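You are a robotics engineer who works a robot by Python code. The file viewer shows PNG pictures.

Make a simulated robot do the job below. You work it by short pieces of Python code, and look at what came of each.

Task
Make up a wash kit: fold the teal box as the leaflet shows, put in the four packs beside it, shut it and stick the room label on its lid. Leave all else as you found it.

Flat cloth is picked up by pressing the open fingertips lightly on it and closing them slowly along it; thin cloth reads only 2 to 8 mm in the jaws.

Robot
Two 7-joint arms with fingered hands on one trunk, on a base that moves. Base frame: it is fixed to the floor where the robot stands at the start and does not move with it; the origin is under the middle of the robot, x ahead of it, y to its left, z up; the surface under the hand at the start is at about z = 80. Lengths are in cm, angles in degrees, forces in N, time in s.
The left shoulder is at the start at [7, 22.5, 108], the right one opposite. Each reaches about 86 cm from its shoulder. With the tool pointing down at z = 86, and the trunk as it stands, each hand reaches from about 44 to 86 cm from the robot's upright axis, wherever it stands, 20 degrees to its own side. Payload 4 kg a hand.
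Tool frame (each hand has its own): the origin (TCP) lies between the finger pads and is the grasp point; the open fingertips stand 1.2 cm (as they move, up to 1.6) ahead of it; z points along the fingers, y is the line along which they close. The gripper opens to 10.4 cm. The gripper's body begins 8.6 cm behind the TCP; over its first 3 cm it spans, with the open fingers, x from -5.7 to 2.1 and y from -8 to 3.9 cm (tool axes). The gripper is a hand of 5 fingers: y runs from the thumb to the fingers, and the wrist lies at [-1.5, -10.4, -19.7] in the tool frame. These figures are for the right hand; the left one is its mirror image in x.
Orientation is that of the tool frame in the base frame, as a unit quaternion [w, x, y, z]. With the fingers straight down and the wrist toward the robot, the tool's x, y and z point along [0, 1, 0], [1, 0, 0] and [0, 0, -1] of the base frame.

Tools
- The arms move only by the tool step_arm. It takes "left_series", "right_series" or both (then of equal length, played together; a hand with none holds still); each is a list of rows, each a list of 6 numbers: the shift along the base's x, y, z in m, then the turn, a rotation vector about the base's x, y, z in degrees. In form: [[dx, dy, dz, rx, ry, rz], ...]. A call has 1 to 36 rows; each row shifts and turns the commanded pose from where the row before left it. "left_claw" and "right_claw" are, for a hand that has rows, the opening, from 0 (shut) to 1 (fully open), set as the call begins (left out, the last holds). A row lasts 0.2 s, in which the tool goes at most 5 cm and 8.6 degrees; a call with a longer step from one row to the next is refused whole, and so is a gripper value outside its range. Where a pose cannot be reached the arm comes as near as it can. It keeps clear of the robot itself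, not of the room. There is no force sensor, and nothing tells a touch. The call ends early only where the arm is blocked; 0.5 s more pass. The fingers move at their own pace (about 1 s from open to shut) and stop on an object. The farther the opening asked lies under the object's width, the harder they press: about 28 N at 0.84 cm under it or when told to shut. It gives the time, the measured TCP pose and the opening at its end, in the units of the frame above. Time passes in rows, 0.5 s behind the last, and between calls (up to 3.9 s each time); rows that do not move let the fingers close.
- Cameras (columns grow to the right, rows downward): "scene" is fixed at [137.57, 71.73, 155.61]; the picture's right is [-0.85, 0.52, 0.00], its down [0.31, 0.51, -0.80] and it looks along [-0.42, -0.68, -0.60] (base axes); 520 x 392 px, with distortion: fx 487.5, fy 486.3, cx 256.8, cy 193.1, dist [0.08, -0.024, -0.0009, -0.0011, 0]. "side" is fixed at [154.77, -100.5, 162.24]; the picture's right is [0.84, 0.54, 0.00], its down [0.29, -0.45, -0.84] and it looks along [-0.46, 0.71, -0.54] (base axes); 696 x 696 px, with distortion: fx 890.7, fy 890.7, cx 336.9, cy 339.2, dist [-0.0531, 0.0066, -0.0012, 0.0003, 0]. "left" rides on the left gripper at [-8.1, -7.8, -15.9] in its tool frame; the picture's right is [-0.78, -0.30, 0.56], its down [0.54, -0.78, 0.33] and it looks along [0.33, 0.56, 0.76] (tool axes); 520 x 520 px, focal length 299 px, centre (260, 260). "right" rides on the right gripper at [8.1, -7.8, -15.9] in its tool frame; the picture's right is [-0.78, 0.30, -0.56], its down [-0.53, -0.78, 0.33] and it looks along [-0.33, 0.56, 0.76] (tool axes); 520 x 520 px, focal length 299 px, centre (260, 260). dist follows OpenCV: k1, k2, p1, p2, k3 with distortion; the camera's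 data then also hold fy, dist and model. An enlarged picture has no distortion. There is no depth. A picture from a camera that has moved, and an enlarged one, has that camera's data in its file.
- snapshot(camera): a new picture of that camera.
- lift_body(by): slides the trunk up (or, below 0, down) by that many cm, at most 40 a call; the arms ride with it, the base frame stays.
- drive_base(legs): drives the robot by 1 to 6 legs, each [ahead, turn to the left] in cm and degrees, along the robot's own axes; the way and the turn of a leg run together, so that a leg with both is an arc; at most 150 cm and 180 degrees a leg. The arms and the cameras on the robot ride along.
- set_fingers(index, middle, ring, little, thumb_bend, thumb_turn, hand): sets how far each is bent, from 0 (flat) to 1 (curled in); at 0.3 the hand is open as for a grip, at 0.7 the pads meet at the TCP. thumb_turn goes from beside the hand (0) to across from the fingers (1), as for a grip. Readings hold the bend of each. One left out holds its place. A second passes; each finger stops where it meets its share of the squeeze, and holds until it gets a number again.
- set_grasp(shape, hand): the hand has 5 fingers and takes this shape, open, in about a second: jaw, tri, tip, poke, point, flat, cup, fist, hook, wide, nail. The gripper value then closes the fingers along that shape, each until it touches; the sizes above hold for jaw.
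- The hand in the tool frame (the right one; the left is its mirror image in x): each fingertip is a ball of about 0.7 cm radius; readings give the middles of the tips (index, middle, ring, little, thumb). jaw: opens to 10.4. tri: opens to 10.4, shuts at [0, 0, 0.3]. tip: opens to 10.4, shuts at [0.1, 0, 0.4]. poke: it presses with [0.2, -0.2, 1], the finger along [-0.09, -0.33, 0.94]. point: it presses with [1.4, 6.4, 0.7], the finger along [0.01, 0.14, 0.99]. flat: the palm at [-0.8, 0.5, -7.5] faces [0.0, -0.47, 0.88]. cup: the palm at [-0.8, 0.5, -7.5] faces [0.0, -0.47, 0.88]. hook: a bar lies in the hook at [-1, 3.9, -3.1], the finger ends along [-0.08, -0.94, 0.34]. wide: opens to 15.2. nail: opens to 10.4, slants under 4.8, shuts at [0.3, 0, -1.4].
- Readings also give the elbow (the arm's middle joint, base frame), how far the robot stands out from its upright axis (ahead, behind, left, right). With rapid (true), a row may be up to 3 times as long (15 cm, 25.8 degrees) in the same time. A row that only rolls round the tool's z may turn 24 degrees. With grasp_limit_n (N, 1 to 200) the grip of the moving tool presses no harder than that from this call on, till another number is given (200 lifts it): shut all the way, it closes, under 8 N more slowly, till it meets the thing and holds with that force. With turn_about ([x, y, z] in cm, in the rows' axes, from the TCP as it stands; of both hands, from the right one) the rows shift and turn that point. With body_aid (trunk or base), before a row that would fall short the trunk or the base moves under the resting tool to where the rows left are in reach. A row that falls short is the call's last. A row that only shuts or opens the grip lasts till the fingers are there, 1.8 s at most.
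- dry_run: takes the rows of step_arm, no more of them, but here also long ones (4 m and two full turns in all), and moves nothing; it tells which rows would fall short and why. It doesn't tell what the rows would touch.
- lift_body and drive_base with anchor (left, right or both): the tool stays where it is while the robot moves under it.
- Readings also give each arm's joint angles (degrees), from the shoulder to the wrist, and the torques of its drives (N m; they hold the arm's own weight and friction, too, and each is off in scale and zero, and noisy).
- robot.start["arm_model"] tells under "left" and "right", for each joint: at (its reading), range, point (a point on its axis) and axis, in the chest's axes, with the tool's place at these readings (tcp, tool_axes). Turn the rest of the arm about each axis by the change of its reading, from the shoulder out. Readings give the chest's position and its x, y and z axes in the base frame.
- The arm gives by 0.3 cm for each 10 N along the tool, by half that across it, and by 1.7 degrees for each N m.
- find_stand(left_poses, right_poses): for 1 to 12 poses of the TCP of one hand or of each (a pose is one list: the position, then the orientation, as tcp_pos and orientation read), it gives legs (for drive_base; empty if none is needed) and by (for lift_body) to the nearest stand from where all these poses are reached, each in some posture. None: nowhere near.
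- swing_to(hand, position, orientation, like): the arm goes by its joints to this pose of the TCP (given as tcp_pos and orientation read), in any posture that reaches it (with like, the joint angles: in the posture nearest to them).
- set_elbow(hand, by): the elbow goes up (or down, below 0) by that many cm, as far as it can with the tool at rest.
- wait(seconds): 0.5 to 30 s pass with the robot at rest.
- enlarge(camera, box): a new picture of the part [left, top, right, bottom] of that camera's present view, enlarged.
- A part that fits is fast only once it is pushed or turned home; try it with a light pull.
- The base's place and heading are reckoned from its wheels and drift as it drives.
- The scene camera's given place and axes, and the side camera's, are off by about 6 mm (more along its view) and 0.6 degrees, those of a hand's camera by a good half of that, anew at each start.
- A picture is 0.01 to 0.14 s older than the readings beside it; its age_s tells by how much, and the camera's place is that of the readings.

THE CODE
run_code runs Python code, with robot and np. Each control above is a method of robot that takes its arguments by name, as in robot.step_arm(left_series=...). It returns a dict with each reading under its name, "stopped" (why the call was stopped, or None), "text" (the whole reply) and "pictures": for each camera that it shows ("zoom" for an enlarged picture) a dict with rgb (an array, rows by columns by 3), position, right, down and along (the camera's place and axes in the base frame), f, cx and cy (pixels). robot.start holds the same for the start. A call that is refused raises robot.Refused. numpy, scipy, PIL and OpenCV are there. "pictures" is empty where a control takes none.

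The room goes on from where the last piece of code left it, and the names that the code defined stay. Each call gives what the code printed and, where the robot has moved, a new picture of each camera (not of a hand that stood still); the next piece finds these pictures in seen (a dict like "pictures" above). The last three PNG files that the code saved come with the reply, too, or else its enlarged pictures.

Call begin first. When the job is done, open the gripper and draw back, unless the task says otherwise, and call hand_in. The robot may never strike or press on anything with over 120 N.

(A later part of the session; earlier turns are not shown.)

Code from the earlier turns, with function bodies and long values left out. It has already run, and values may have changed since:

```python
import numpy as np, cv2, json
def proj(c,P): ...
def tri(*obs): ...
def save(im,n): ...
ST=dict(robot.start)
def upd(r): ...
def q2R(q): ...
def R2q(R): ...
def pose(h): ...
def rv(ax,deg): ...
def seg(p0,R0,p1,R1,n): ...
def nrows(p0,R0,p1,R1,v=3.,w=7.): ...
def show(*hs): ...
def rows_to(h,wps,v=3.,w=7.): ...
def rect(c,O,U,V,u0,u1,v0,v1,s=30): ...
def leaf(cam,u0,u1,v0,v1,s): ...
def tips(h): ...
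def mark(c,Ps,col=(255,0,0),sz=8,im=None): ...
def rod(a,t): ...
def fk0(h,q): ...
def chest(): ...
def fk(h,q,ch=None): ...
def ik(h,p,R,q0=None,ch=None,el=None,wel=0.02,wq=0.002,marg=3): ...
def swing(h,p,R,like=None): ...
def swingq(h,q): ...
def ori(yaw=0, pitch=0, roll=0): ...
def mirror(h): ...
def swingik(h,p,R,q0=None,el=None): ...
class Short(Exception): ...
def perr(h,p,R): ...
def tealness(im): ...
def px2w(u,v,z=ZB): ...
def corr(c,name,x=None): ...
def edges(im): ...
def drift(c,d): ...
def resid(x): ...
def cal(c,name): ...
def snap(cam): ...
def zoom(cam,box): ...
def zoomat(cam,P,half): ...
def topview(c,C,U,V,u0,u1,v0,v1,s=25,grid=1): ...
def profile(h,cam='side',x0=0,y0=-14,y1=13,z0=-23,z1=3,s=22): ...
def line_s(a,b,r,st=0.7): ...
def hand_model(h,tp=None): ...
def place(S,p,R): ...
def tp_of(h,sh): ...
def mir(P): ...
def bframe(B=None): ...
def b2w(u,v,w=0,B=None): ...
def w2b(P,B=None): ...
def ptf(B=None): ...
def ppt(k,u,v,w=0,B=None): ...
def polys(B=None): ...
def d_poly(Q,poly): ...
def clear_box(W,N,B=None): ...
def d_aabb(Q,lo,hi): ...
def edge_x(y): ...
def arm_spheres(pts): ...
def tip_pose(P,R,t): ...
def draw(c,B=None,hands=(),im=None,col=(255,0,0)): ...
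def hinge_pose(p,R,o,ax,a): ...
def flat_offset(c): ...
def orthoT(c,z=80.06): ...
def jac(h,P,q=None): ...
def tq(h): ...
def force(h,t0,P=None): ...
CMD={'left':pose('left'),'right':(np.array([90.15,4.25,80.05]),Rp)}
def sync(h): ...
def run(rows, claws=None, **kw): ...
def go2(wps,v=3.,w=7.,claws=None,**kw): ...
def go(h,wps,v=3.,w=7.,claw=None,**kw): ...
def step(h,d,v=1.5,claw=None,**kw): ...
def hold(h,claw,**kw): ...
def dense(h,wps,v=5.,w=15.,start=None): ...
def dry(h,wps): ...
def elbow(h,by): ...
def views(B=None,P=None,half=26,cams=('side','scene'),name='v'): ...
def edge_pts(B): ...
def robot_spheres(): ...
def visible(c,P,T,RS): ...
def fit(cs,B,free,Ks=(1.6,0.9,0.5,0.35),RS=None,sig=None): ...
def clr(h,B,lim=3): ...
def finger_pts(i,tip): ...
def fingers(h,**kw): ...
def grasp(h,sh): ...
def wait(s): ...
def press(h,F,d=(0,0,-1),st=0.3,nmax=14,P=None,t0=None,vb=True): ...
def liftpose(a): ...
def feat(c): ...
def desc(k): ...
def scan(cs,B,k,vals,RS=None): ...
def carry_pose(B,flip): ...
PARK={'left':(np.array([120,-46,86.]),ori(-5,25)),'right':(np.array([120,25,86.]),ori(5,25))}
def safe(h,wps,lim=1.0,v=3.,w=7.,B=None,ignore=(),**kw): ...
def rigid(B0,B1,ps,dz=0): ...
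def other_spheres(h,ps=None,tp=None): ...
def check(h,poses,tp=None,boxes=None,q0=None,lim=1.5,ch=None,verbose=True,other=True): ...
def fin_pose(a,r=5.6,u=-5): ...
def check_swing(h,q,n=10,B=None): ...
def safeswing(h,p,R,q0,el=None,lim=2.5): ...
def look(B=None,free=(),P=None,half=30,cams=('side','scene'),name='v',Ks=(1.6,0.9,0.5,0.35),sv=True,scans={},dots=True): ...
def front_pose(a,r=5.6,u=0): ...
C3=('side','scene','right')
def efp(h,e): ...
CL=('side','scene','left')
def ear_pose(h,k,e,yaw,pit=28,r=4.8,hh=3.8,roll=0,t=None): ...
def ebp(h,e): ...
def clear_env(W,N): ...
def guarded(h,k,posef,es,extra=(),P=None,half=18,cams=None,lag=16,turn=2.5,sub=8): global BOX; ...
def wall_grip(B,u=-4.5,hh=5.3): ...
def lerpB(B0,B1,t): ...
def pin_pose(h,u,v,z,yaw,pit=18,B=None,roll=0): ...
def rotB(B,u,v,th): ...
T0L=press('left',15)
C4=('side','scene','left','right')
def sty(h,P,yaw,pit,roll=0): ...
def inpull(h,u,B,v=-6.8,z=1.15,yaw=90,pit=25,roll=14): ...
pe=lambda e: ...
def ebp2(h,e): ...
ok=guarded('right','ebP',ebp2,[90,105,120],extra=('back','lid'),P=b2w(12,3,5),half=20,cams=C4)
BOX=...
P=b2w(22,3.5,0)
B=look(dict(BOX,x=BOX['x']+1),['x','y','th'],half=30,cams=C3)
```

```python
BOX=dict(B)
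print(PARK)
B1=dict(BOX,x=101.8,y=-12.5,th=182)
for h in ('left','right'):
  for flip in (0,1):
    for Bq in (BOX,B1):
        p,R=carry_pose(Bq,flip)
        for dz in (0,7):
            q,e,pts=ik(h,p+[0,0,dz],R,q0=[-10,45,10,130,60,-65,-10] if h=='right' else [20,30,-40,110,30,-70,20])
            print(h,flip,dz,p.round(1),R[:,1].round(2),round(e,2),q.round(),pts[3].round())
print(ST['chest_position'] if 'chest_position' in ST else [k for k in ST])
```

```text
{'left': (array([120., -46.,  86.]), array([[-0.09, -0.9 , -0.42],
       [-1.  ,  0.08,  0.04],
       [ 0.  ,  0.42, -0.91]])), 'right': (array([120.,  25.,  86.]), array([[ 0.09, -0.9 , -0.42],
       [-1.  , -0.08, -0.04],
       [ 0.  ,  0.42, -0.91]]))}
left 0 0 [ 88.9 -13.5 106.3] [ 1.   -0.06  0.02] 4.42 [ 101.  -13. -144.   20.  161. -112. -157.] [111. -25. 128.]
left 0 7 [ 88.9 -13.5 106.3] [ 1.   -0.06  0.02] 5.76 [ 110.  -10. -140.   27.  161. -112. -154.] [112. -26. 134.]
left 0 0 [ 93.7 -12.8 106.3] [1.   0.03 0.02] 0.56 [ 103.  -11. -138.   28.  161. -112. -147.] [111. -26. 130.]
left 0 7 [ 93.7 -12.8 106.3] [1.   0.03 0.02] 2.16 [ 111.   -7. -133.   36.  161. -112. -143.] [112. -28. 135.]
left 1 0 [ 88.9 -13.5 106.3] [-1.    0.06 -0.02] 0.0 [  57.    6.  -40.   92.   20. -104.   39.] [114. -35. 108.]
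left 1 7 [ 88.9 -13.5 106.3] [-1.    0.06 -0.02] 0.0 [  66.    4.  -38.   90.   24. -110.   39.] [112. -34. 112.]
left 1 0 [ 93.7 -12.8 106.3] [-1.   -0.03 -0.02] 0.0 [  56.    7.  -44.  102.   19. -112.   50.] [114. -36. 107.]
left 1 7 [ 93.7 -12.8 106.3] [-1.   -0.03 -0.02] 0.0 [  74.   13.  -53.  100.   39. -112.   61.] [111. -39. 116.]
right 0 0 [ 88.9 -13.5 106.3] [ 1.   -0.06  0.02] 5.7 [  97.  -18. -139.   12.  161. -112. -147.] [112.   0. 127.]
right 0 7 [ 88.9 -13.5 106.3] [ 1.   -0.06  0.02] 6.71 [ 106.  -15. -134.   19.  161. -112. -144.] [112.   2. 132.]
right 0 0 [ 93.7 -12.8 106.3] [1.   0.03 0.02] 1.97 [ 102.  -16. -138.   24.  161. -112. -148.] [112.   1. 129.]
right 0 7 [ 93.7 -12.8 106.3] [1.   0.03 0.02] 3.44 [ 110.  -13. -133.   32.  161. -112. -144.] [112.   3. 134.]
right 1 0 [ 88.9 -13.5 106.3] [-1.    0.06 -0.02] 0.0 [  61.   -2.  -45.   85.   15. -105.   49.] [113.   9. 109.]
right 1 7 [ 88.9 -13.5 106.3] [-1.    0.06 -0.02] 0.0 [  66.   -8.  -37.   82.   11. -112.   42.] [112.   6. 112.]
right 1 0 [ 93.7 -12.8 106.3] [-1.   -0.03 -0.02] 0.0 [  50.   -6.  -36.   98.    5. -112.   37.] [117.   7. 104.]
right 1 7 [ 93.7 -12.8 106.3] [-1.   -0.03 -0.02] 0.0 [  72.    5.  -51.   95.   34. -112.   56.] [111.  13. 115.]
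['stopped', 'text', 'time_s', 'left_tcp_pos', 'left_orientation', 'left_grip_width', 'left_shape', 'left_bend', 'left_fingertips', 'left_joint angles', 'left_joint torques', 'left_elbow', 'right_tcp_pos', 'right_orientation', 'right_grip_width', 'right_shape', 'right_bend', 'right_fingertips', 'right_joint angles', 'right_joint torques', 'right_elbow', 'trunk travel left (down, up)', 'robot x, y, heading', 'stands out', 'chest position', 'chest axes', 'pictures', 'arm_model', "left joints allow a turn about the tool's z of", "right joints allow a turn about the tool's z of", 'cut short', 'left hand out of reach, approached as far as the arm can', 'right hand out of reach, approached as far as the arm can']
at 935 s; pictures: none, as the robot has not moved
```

```python
step('left',[-1.5,0,2.5],v=1)
print(ST['chest position'],ST['trunk travel left (down, up)'])
upd(robot.lift_body(by=9)); sync('left'); sync('right'); show()
p,R=carry_pose(BOX,1)
safe('left',[(np.array([99,-14,97.]),ori(-60,15)),(np.array([100,-16,104.]),ori(-30,10)),(np.array([99,-15,112.5]),ori(-8,8))],lim=1.2)
grasp('left','jaw'); hold('left',0.5); show('left')
safe('left',[(p+[0,0,6.2],R)],lim=1.0)
BOX=look(BOX,['x','y','th','back','lid','tuck'],P=b2w(0,5,16),half=30,cams=CL,Ks=(.9,.5,.35))
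```

```text
[149.6, -10.9, 124.15] [-73.7, 20.3]
left [ 97.65 -10.52  92.09] z [-0.03  0.31 -0.95] y [-0.1   0.94  0.31] w 0.0 J [35.1, 21.9, -47.0, 79.1, 85.1, -57.1, -61.2] el [123.4, -44.11, 108.63]
right [95.29 14.63 91.  ] z [-0.09 -0.24 -0.97] y [-0.33 -0.91  0.26] w 9.61 J [27.9, 43.1, -32.1, 74.0, 100.0, -62.3, -75.0] el [129.47, 33.32, 112.01]
left [ 99.31 -14.91 112.64] z [-0.13  0.02 -0.99] y [-0.98  0.14  0.13] w 5.12 J [40.1, 12.8, -41.7, 123.2, 11.2, -106.9, 41.4] el [120.15, -39.32, 109.53]
fit {'x': 96.88, 'y': -13.87, 'th': 176.67, 'back': 90.0, 'lid': -0.1, 'tuck': -1.8} n {'back': 22, 'lid': 0, 'tuck': 70} med 0.069
at 945 s; pictures: scene, right, left, side, v.png
```

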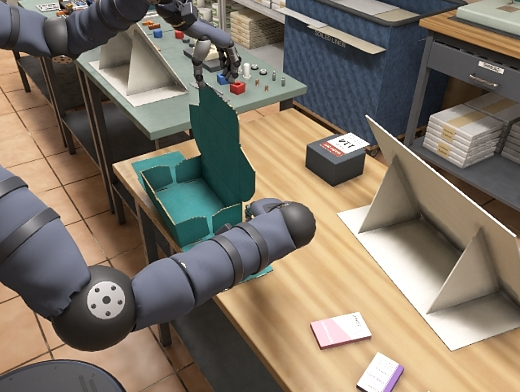

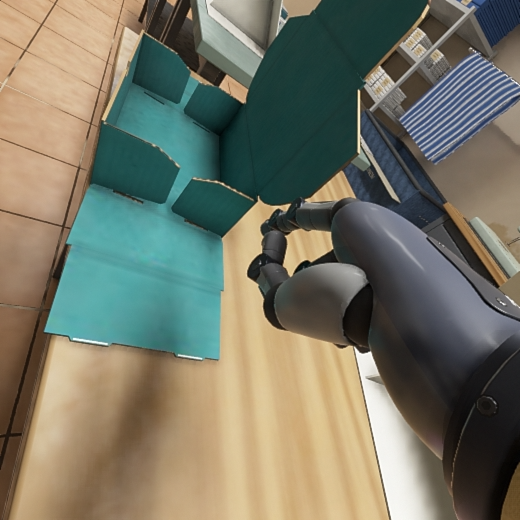

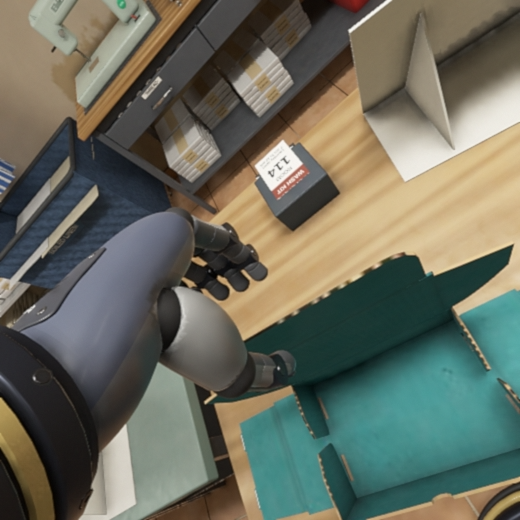

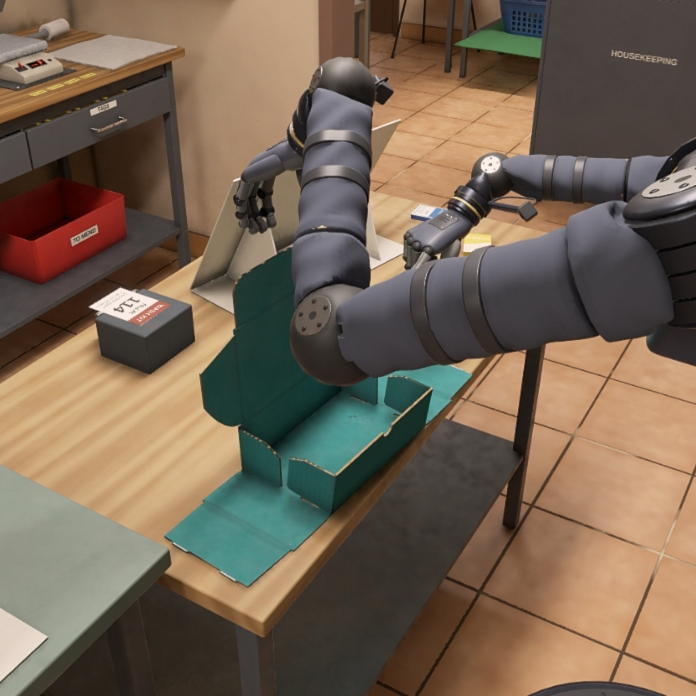

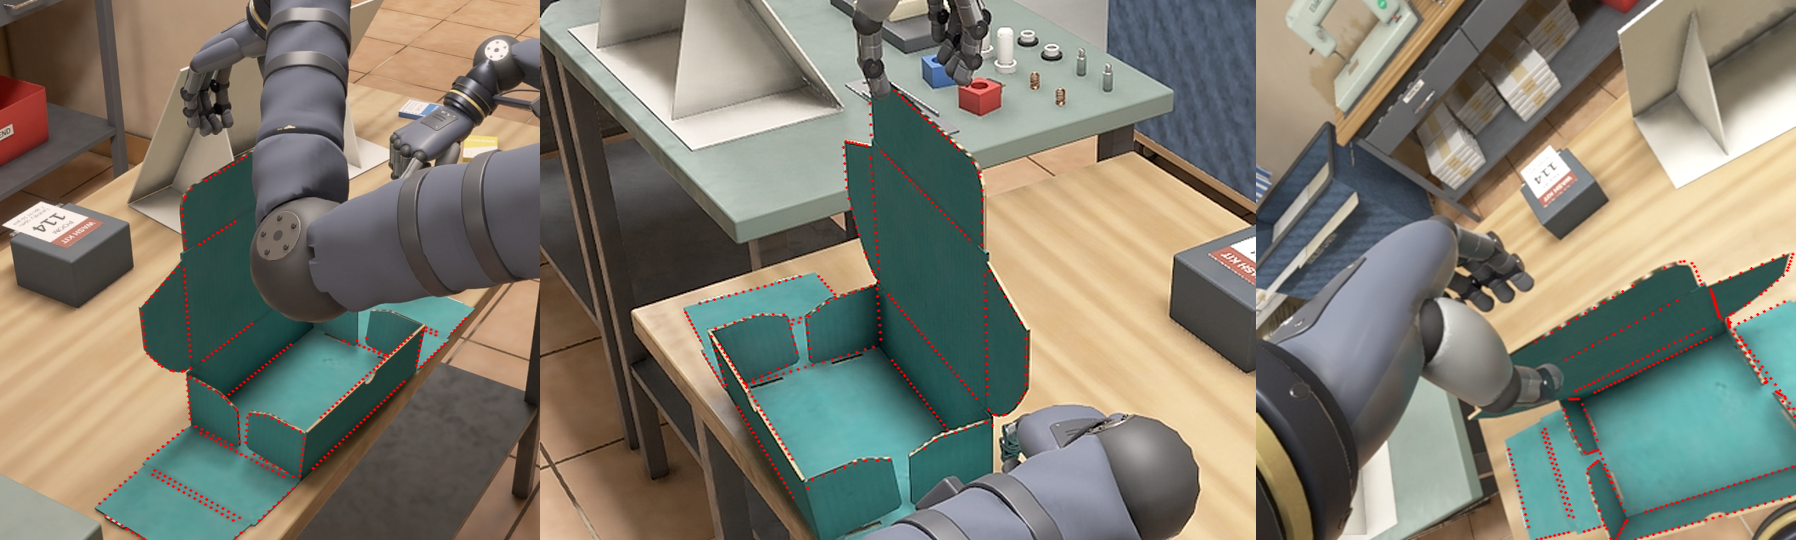

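```python
pr,Rr=CMD['right']; safe('right',[(pr+[8,9,0],ori(55,18))])
ps=carry_pose(BOX,1)
safe('left',[ps],lim=0.6,v=1.5)
hold('left',0.0,grasp_limit_n=8); hold('left',0.0); show('left')
B0=dict(BOX); B1=dict(BOX,x=102.0,y=-12.5,th=182)
go('left',[rigid(B0,B0,ps,1.0)],v=0.5)
go('left',[rigid(B0,lerpB(B0,B1,t),ps,1.0) for t in (0.5,1)],v=0.8,w=2)
go('left',[rigid(B0,B1,ps,0.0)],v=0.5)
B=look(B1,['x','y','th','back','lid','front'],half=32,cams=('side','scene','left','right'))
```

```text
left [ 89.22 -13.31 106.48] z [ 0.03 -0.   -1.  ] y [-1.    0.06 -0.03] w 0.0 J [54.1, 13.0, -52.1, 91.4, 23.9, -91.7, 48.3] el [115.57, -39.24, 114.87]
fit {'x': 101.62, 'y': -12.43, 'th': 182.47, 'back': 79.3, 'lid': 17.8, 'front': 79.9} n {'back': 31, 'lid': 0, 'front': 67} med 0.094
at 955 s; pictures: scene, right, left, side, v.png
```

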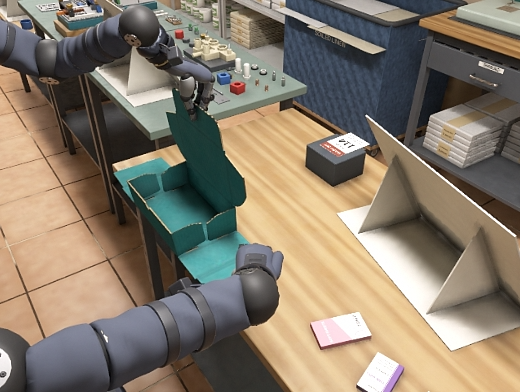

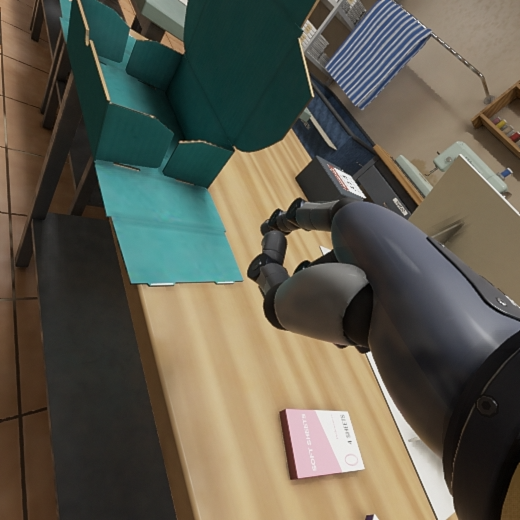

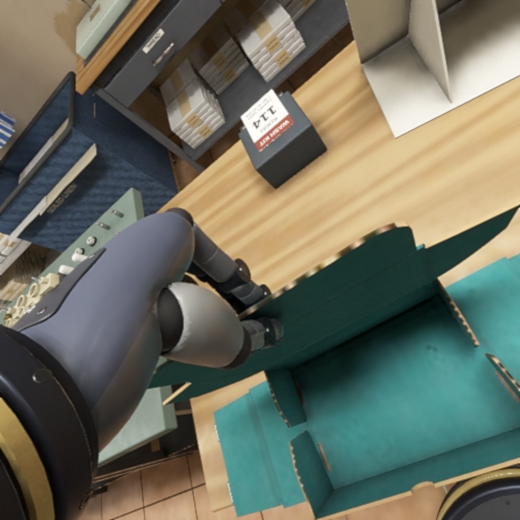

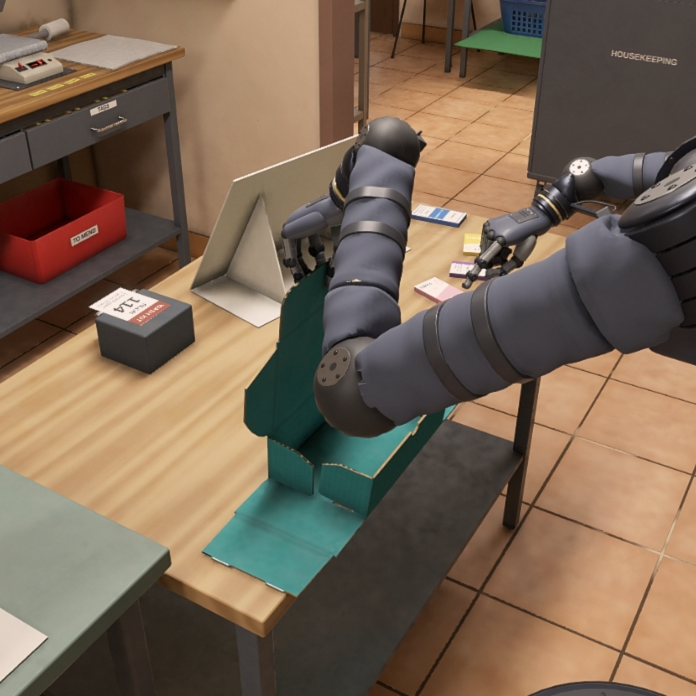

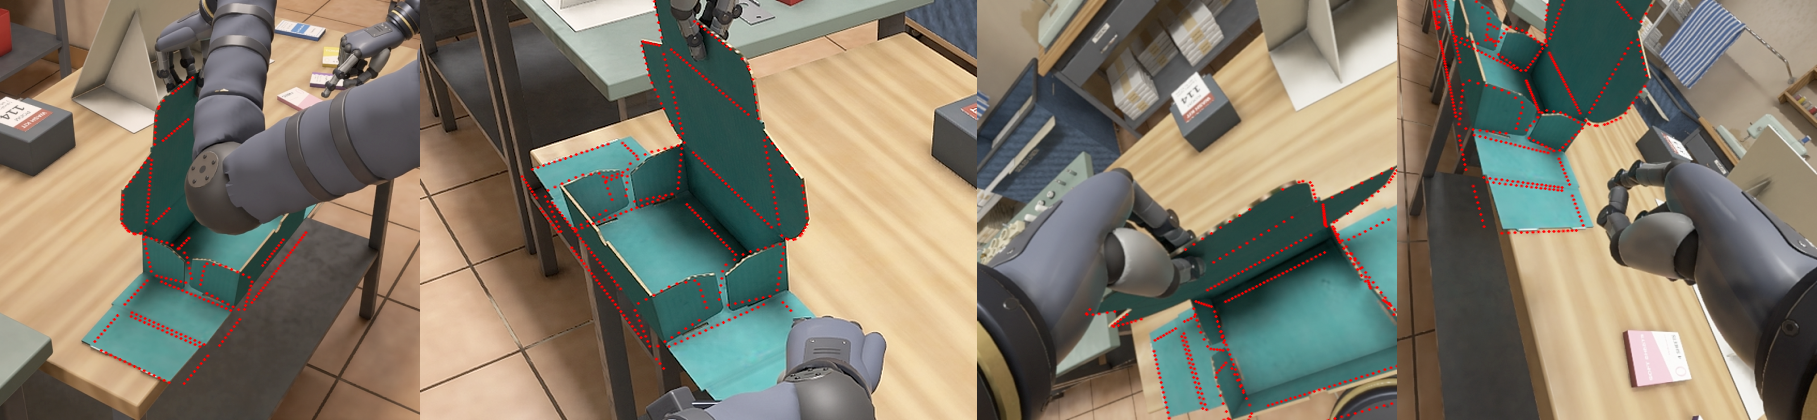

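```python
go('left',[rigid(B0,B1,ps,2.0)],v=0.6)
go('left',[rigid(B0,B1,ps,0.0)],v=0.5)
best=None
for dx in (-2,-1,0):
    B=look(dict(B1,x=B1['x']+dx,back=90,lid=0-2*dx),['x','y','th','back','lid','front'],half=32,cams=('side','scene','left','right'),sv=(dx==-1))
```

```text
fit {'x': 100.23, 'y': -12.53, 'th': 182.89, 'back': 92.3, 'lid': 4.0, 'front': 85.0} n {'back': 47, 'lid': 0, 'front': 124} med 0.064
fit {'x': 100.2, 'y': -12.54, 'th': 182.95, 'back': 92.5, 'lid': 3.9, 'front': 81.8} n {'back': 47, 'lid': 0, 'front': 101} med 0.07
fit {'x': 100.23, 'y': -12.55, 'th': 182.94, 'back': 92.4, 'lid': 4.0, 'front': 67.1} n {'back': 47, 'lid': 0, 'front': 108} med 0.07
at 957 s; pictures: scene, side, v.png
```

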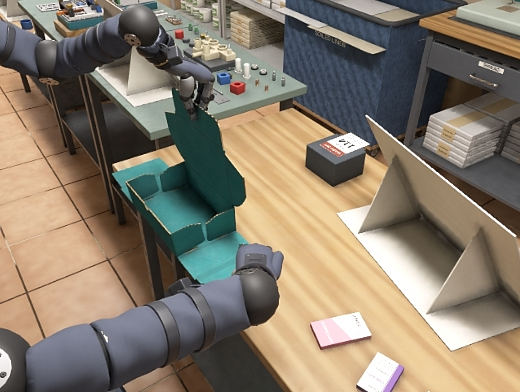

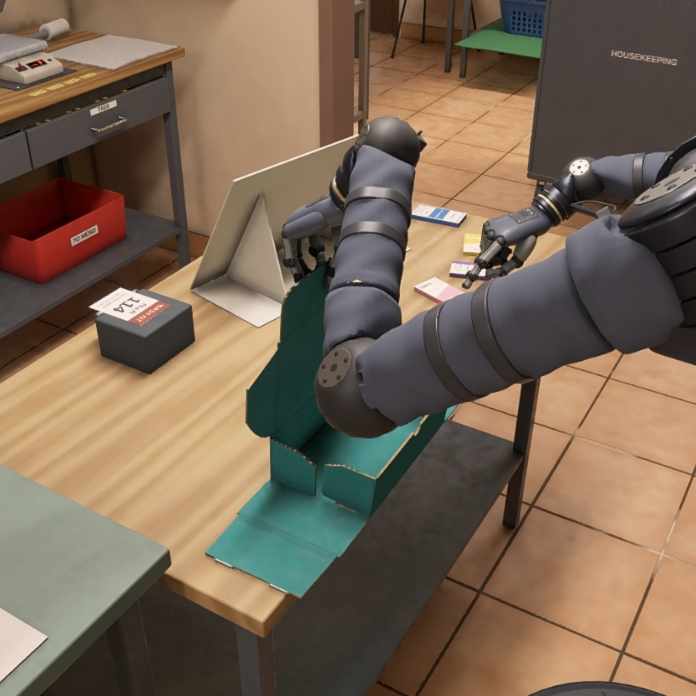

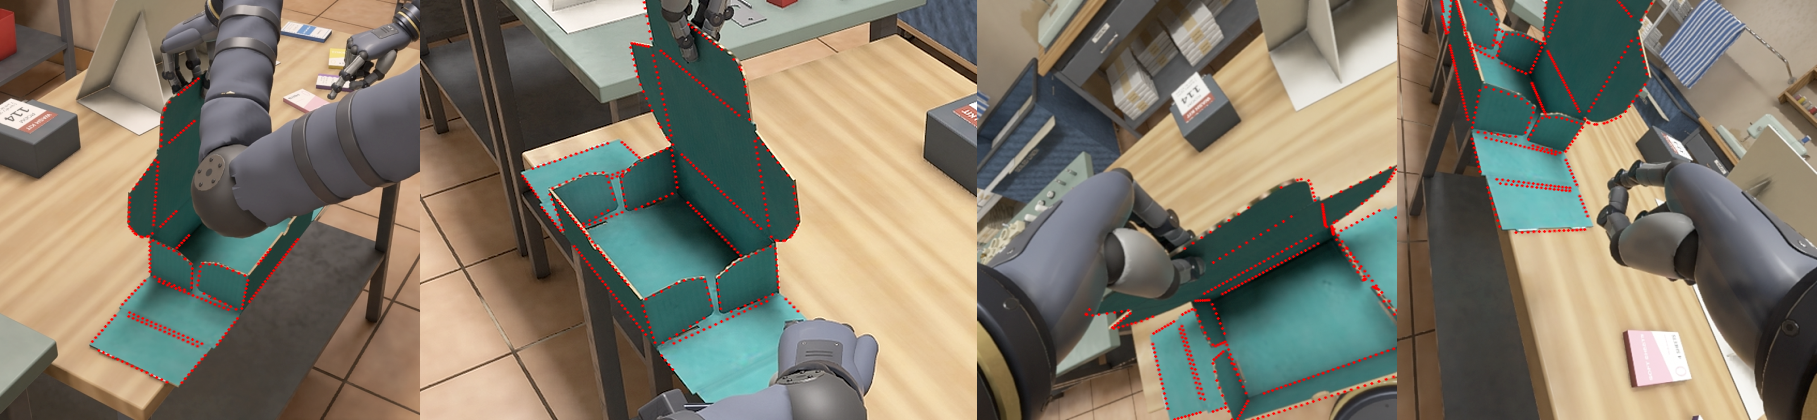

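```python
B2=dict(B1,x=103.7,th=181.3)
go('left',[rigid(B0,B1,ps,1.8)],v=0.6)
go('left',[rigid(B0,B2,ps,1.8)],v=0.5)
go('left',[rigid(B0,B2,ps,0.0)],v=0.5)
B=look(dict(B2,x=101.8,back=92,lid=4,front=85),['x','y','th','back','lid','front'],half=32,cams=C4,sv=False)
B3=dict(B2,x=B['x']-0.6,y=B['y'])
go('left',[rigid(B0,B3,ps,0.0)],v=0.5); wait(2)
hold('left',0.5,grasp_limit_n=200)
step('left',[0,0,6.5],v=2)
BOX=look(dict(B,back=90,lid=0),['x','y','th','back','lid','front','tuck'],half=32,cams=C4)
```

```text
fit {'x': 101.21, 'y': -12.76, 'th': 181.13, 'back': 92.6, 'lid': 5.2, 'front': 80.7} n {'back': 41, 'lid': 0, 'front': 114} med 0.069
fit {'x': 101.18, 'y': -12.77, 'th': 182.01, 'back': 89.5, 'lid': 0.7, 'front': 81.6, 'tuck': -0.7} n {'back': 47, 'lid': 0, 'front': 139, 'tuck': 60} med 0.068
at 967 s; pictures: scene, left, side, v.png
```

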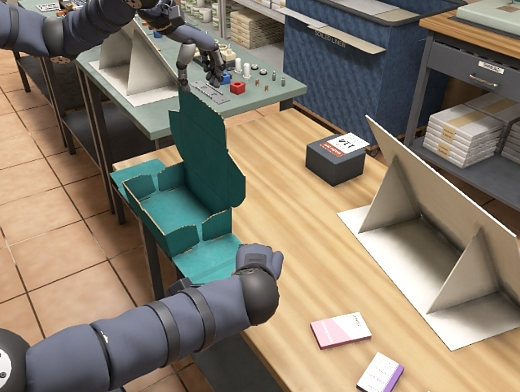

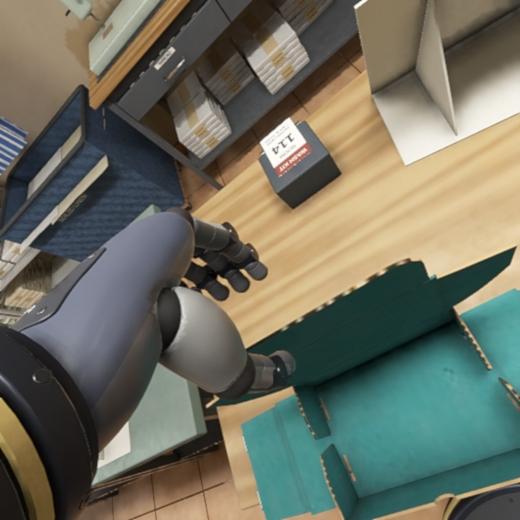

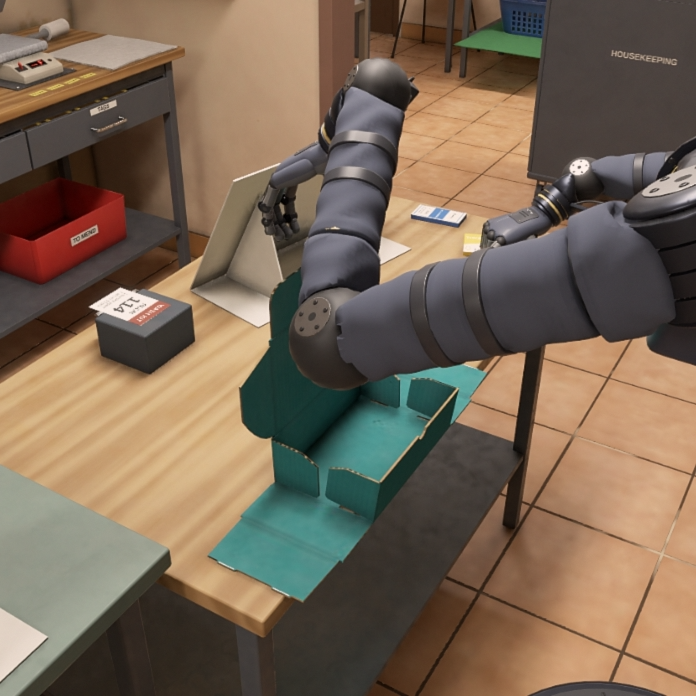

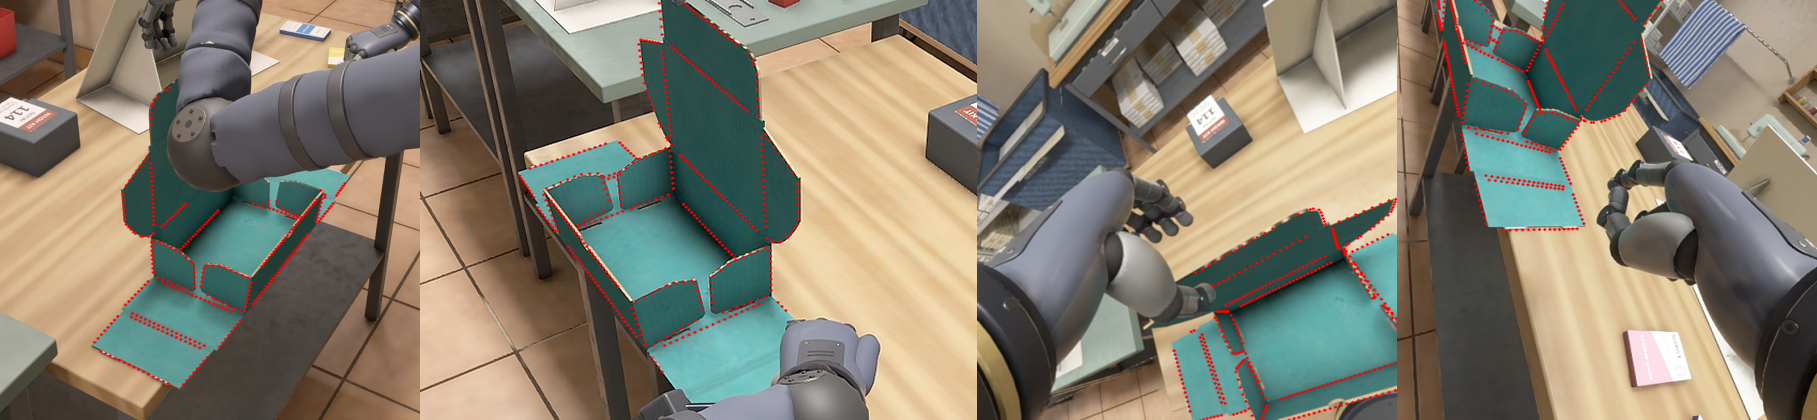

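```python
safe('left',[(np.array([103,-15,112.5]),ori(-10,8)),(np.array([104,-15,105.]),ori(-35,10))],lim=1.0)
grasp('left','poke')
safe('left',[pin_pose('left',3.5,0,101,-80)],lim=1.0)
pr,Rr=CMD['right']; safe('right',[(pr+[8,0,4],ori(45,25))])
upd(robot.lift_body(by=-9)); sync('left'); sync('right'); show()
def sidep(h,a,B=None,r=5.3):
    m=mirror(h); k='sideM' if h=='left' else 'sideP'; I=lambda xs,ys: float(np.interp(a,xs,ys)); B=B or BOX
    P=ppt(k,-m*(12.15+r),I([15,50,90],[-6.1,-4.0,-3.0]),-0.85,dict(B,**{k:a}))
    return sty(h,P,-m*I([10,50,90],[4,20,40])+B['th']-180,I([10,50,90],[80,68,50]))
As=[-10,0,15,30,45,60,75,90]
res=check('right',[sidep('right',a) for a in As],boxes=[dict(BOX,sideP=max(a,0)) for a in As],lim=1.5)
```

```text
left [101.13  -9.65  92.24] z [-0.05  0.3  -0.95] y [-0.17  0.94  0.31] w 0.01 J [52.2, 35.8, -68.8, 100.5, 86.3, -42.8, -32.3] el [120.07, -51.13, 107.84]
right [111.16  23.64  86.3 ] z [-0.3  -0.3  -0.91] y [-0.64 -0.64  0.42] w 9.61 J [-39.9, 59.6, 14.3, 108.6, 123.6, -34.1, -80.9] el [151.72, 40.53, 110.3]
0 [107.6   6.1  72. ] ik 0.0 [  -6  -12   26   45  147  -84 -167] el [144.   6.  92.] {'table': (0.63, 'index3'), 'sideP': (1.02, 'index3')}
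1 [107.6   6.4  72.9] ik 0.0 [  -8  -12   25   50  147  -82 -166] el [145.   5.  92.] {'table': (0.62, 'index3'), 'sideP': (0.11, 'index3'), 'topP': (1.48, 'index3')}
2 [107.7   6.5  74.4] ik 0.0 [ -12  -13   24   59  145  -76 -162] el [147.   5.  92.] {'table': (0.76, 'index3'), 'sideP': (0.14, 'index3')}
3 [107.1   6.3  75.9] ik 0.0 [ -16  -11   20   69  141  -67 -153] el [150.   6.  92.] {'table': (1.32, 'index3'), 'sideP': (0.16, 'index3'), 'topP': (1.47, 'index2')}
4 [106.5   5.9  77.2] ik 0.0 [ -18   -7   16   78  136  -60 -144] el [151.   8.  92.] {'sideP': (0.17, 'index3'), 'topP': (1.48, 'index2')}
5 [106.3   5.4  78.5] ik 0.0 [ -20   -1   11   86  131  -51 -133] el [152.  11.  92.] {'sideP': (0.17, 'index3')}
6 [106.1   4.8  79.6] ik 0.0 [ -21    8    4   93  124  -44 -120] el [152.  16.  93.] {'sideP': (0.16, 'index3')}
7 [105.8   4.1  80.5] ik 0.0 [ -19   17   -2   97  117  -39 -106] el [151.  21.  94.] {'efP': (0.65, 'index3'), 'sideP': (0.14, 'index3')}
at 976 s; pictures: scene, right, left, side
```

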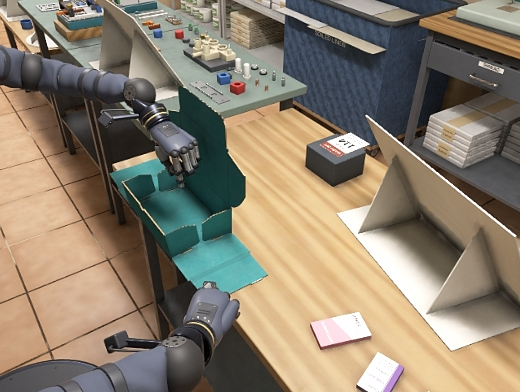

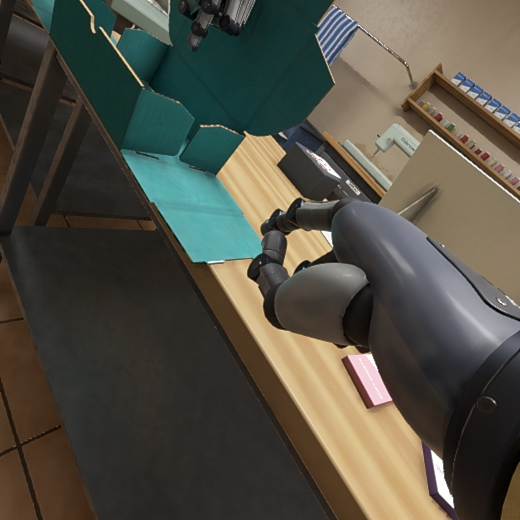

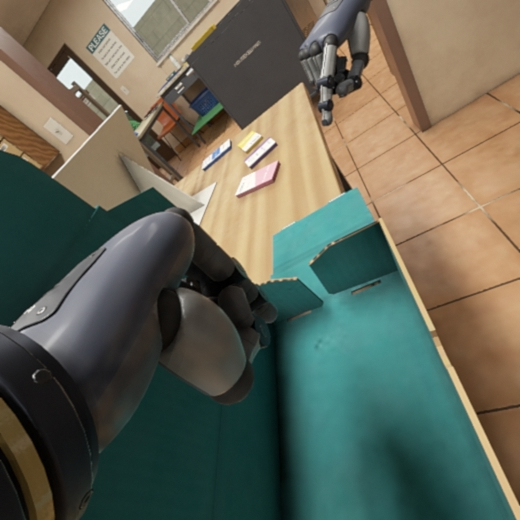

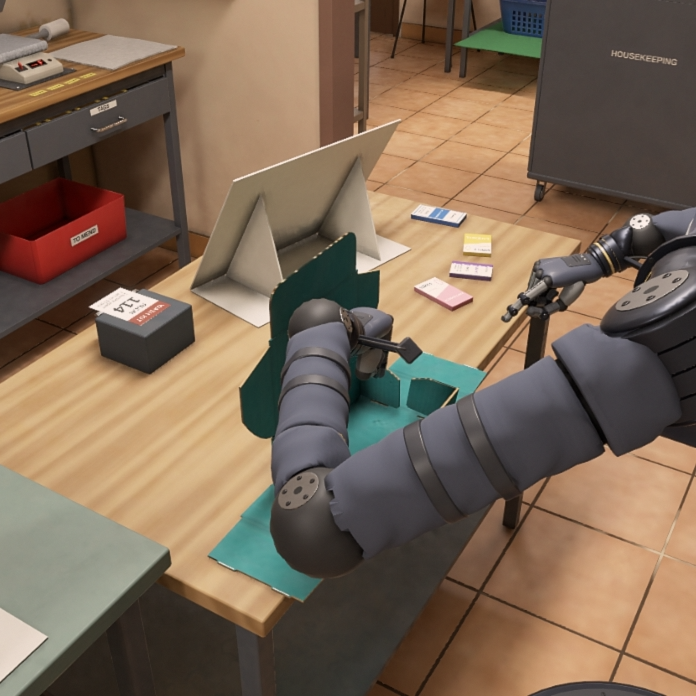

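```python
safe('left',[pin_pose('left',2.5,1,88,-80),pin_pose('left',2.5,1,82,-80)],ignore=('base','table'))
go('left',[pin_pose('left',2.5,1,81.35,-80)],v=1)
T0L=press('left',15,vb=False); print(force('left',T0L),tips('left')[0])
BOX=look(BOX,['x','y','th','back','lid','front'],half=32,cams=C4,sv=False,Ks=(.9,.5,.35))
def sidep(h,a,B=None,r=5.3):
    m=mirror(h); k='sideM' if h=='left' else 'sideP'; I=lambda xs,ys: float(np.interp(a,xs,ys)); B=B or BOX
    P=ppt(k,-m*(12.15+r),I([15,50,90],[-6.1,-4.0,-2.5]),I([10,45],[-1.1,-0.85]),dict(B,**{k:a}))
    return sty(h,P,-m*I([10,50,90],[8,28,48])+B['th']-180,I([10,50,90],[68,58,42]))
As=[-12,0,15,30,45,60,75,90]
res=check('right',[sidep('right',a) for a in As],boxes=[dict(BOX,sideP=max(a,0)) for a in As],lim=1.5)
p,R=sidep('right',-12)
wps=[(p+[7,10,7],ori(20,50)),(p+[5,0,0],R),(p,R)]+[sidep('right',a) for a in As[1:]]
print(dry('right',wps))
```

```text
BAD (1, [99.9, -10.4, 88.3], 0.0, {'lid': (0.93, 'palm')})
BAD (2, [99.9, -10.4, 85.3], 0.0, {'lid': (0.94, 'palm')})
BAD (3, [99.9, -10.4, 82.3], 0.0, {'lid': (0.95, 'palm')})
Traceback (most recent call last):
  File "code115", line 2, in <module>
    safe('left',[pin_pose('left',2.5,1,88,-80),pin_pose('left',2.5,1,82,-80)],ignore=('base','table'))
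    ~~~~^^^^^^^^^^^^^^^^^^^^^^^^^^^^^^^^^^^^^^^^^^^^^^^^^^^^^^^^^^^^^^^^^^^^^^^^^^^^^^^^^^^^^^^^^^^^^^
  File "code50", line 10, in safe
    raise Short('unsafe path')
Short: unsafe path
at 976 s; pictures: none, as the robot has not moved
```

```python
safe('left',[pin_pose('left',2.5,0,88,-78),pin_pose('left',2.5,0,82,-78)],ignore=('base','table'))
go('left',[pin_pose('left',2.5,0,81.35,-78)],v=1)
T0L=press('left',15,vb=False); print(force('left',T0L),tips('left')[0])
BOX=look(BOX,['x','y','th','back','lid','front'],half=32,cams=C4,sv=False,Ks=(.9,.5,.35))
def sidep(h,a,B=None,r=5.3):
    m=mirror(h); k='sideM' if h=='left' else 'sideP'; I=lambda xs,ys: float(np.interp(a,xs,ys)); B=B or BOX
    P=ppt(k,-m*(12.15+r),I([15,50,90],[-6.1,-4.0,-2.5]),I([10,45],[-1.1,-0.85]),dict(B,**{k:a}))
    return sty(h,P,-m*I([10,50,90],[8,28,48])+B['th']-180,I([10,50,90],[68,58,42]))
As=[-12,0,15,30,45,60,75,90]
res=check('right',[sidep('right',a) for a in As],boxes=[dict(BOX,sideP=max(a,0)) for a in As],lim=1.5)
p,R=sidep('right',-12)
wps=[(p+[7,10,7],ori(20,50)),(p+[5,0,0],R),(p,R)]+[sidep('right',a) for a in As[1:]]
print(dry('right',wps))
```

```text
[ 2.89 -0.77 15.5 ] [101.06  -9.86  80.85]
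fit {'x': 101.22, 'y': -12.79, 'th': 182.05, 'back': 89.5, 'lid': 0.3, 'front': 82.0} n {'back': 31, 'lid': 0, 'front': 121} med 0.069
0 [108.8   6.3  72. ] ik 0.0 [ -9  24 -46  66  46  67 -21] el [146.  24.  94.] {'table': (0.66, 'index3'), 'sideP': (1.44, 'index3')}
1 [108.8   6.6  73.1] ik 0.0 [-10  26 -46  70  46  66 -23] el [147.  25.  94.] {'table': (0.66, 'index3'), 'sideP': (0.37, 'index3'), 'topP': (1.33, 'index2')}
2 [108.8   6.8  74.6] ik 0.0 [-11  30 -46  76  47  62 -23] el [147.  27.  95.] {'table': (0.72, 'index3'), 'sideP': (0.36, 'index3'), 'topP': (1.33, 'index2')}
3 [108.    6.9  76.2] ik 0.0 [-10  37 -47  83  48  53 -20] el [146.  30.  97.] {'table': (1.24, 'index3'), 'sideP': (0.27, 'index3'), 'topP': (1.04, 'index2')}
4 [107.2   6.6  77.7] ik 0.0 [ -7  43 -49  88  47  46 -16] el [144.  33.  99.] {'sideP': (0.17, 'index3'), 'topP': (1.09, 'index2'), 'inP': (1.43, 'index2')}
5 [106.5   6.1  79.1] ik 0.0 [ -2  50 -52  93  46  37 -10] el [142.  36. 102.] {'sideP': (0.17, 'index3'), 'topP': (1.31, 'index2')}
6 [105.9   5.5  80.2] ik 0.0 [  6  55 -57  97  43  29  -3] el [140.  38. 104.] {'sideP': (0.16, 'index3')}
7 [105.2   4.8  81.1] ik 0.0 [ 19  59 -68  99  36  22   9] el [136.  39. 107.] {'efP': (0.66, 'index3'), 'sideP': (0.14, 'index3')}
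['every row is in reach']
{'stopped': None, 'text': 'every row is in reach\nright fingertips at the last pose, as now bent (base frame): [[103.1, 0.4, 85.5], [107.2, 8.7, 85.2], [106.4, 10.1, 85.4], [105.6, 11.1, 85.6], [106.2, 3.2, 85.4]]', 'every row is in reach': '', 'right fingertips at the last pose, as now bent (base frame)': [[103.1, 0.4, 85.5], [107.2, 8.7, 85.2], [106.4, 10.1, 85.4], [105.6, 11.1, 85.6], [106.2, 3.2, 85.4]], 'pictures': {}}
at 981 s; pictures: scene, left, side, 943_zoom.png, 944_zoom.png
```

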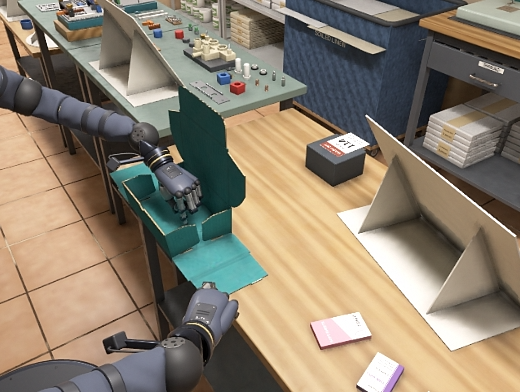

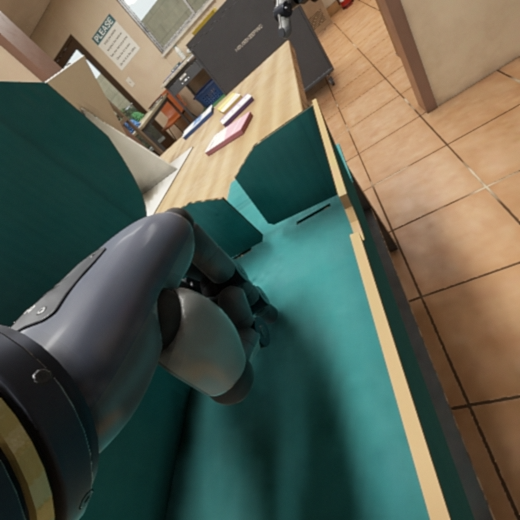

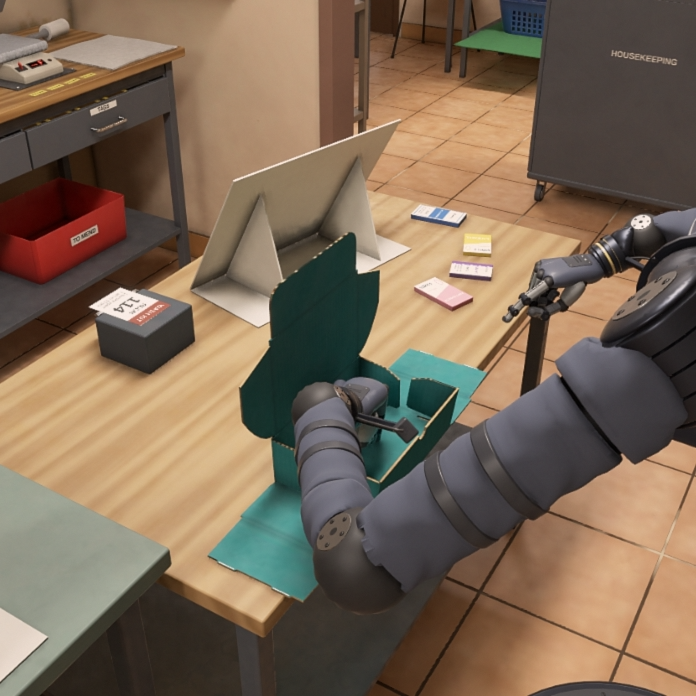

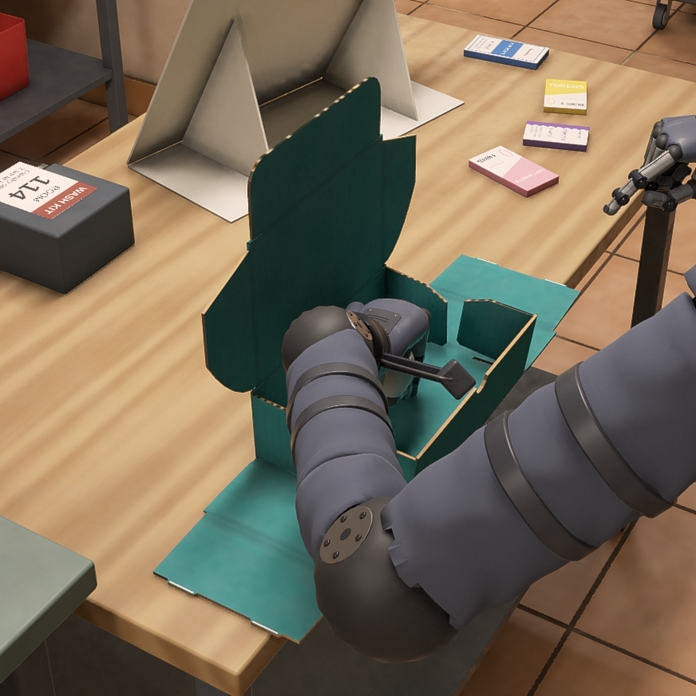

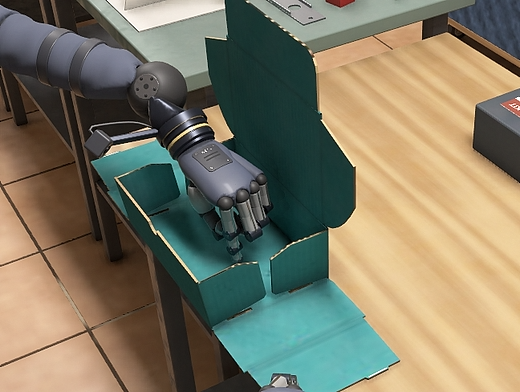

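```python
safe('right',wps[:2],lim=1.0); show('right')
safe('right',wps[2:3],lim=0.4,v=1.5); show('right')
ok=guarded('right','sideP',sidep,[-12,12,30],P=b2w(16,-2,4),half=20,cams=C4)
```

```text
right [113.59   6.43  72.12] z [-0.92 -0.16 -0.37] y [-0.36 -0.07  0.93] w 9.61 J [-24.4, -8.3, 13.1, 68.7, 152.4, -65.5, -162.9] el [154.3, 7.28, 93.69]
right [108.93   6.31  72.1 ] z [-0.91 -0.16 -0.37] y [-0.37 -0.07  0.93] w 9.61 J [-18.9, -2.3, 3.6, 65.7, 163.6, -59.7, -168.9] el [151.53, 10.4, 92.04]
scan sideP 10.0 21.0 next 4.6
fit {'x': 101.23, 'y': -12.78, 'th': 182.04, 'sideP': 10.6} n {'sideP': 23} med 0.053
  cmd 12 tip [1.35, 6.11, 0.04]
scan sideP 30.55178599822816 22.4 next 3.2
fit {'x': 101.22, 'y': -12.79, 'th': 182.02, 'sideP': 29.8} n {'sideP': 33} med 0.057
  cmd 30 tip [1.39, 6.32, 0.04]
at 988 s; pictures: scene, right, side, v.png
```

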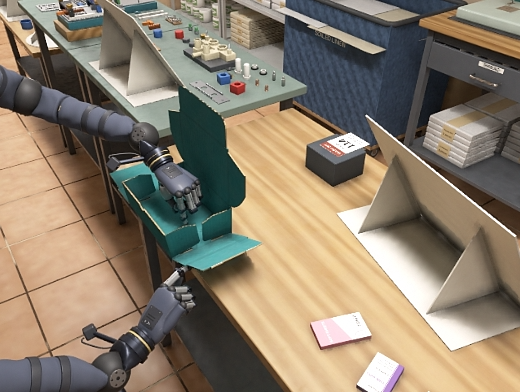

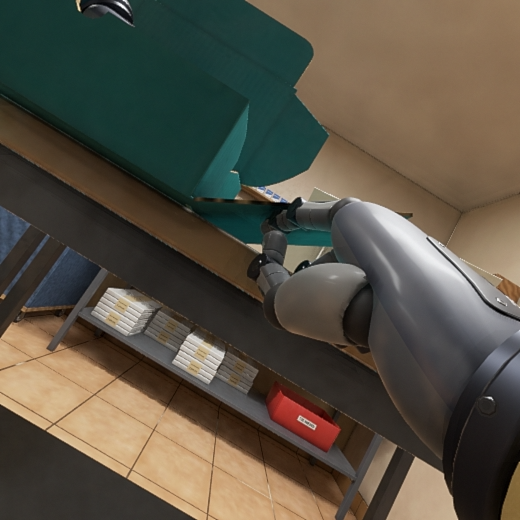

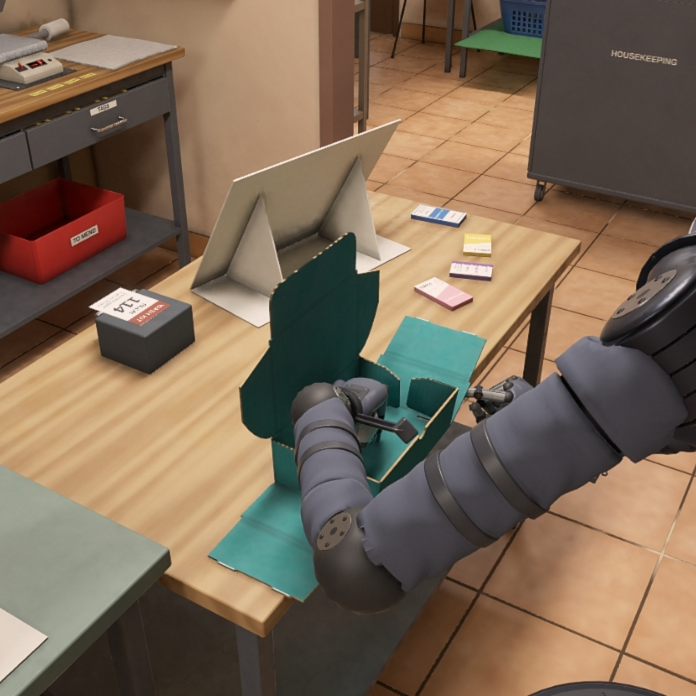

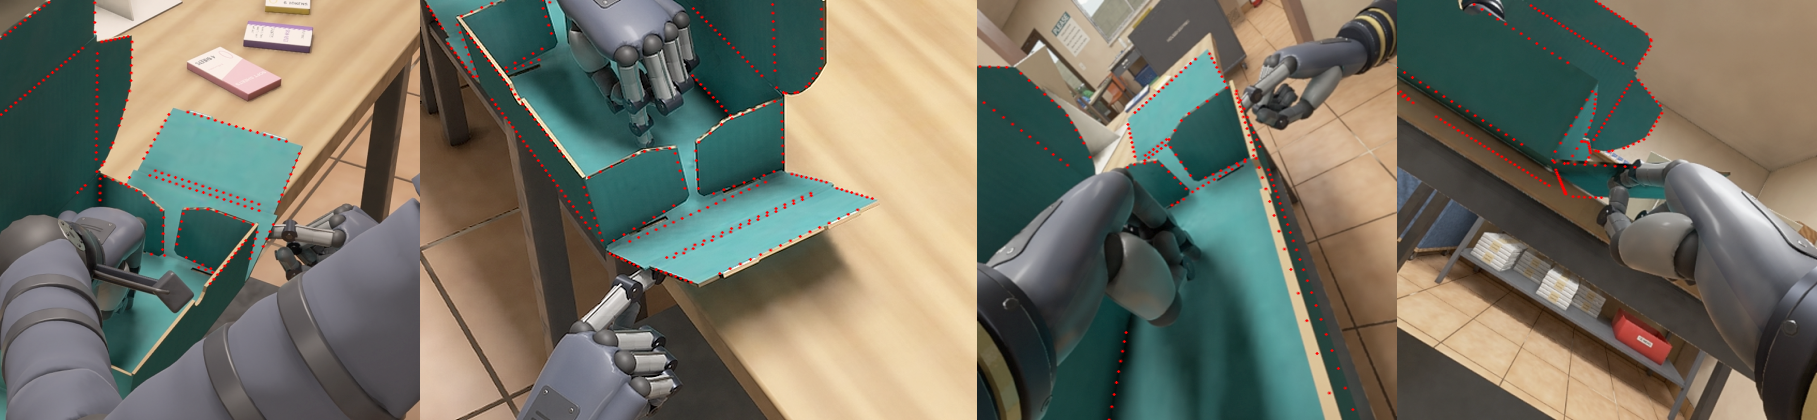

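```python
ok=guarded('right','sideP',sidep,[30,55,75,90],extra=('topP','inP'),P=b2w(13,0,8),half=20,cams=C4); show('right')
```

```text
scan sideP 51.790946413528026 21.5 next 6.6
fit {'x': 101.23, 'y': -12.75, 'th': 181.98, 'sideP': 52.8, 'topP': -3.7, 'inP': 4.4} n {'sideP': 31, 'topP': 0, 'inP': 107} med 0.068
  cmd 55 tip [1.28, 6.16, -0.11]
scan sideP 74.76120416592863 21.2 next 3.8
fit {'x': 101.19, 'y': -12.78, 'th': 181.97, 'sideP': 74.7, 'topP': -3.1, 'inP': 2.0} n {'sideP': 26, 'topP': 0, 'inP': 115} med 0.063
  cmd 75 tip [1.39, 6.17, 0.01]
scan sideP 90.71696798278114 18.6 next 4.6
fit {'x': 101.19, 'y': -12.83, 'th': 182.0, 'sideP': 90.4, 'topP': -5.3, 'inP': 3.2} n {'sideP': 26, 'topP': 0, 'inP': 114} med 0.068
  cmd 90 tip [1.42, 6.29, -0.11]
right [105.41   4.76  81.23] z [-0.43 -0.51 -0.74] y [-0.48 -0.57  0.67] w 0.0 J [-9.1, 40.7, -22.5, 98.9, 131.2, -26.3, -103.7] el [144.95, 32.75, 98.69]
at 991 s; pictures: scene, right, side, v.png
```

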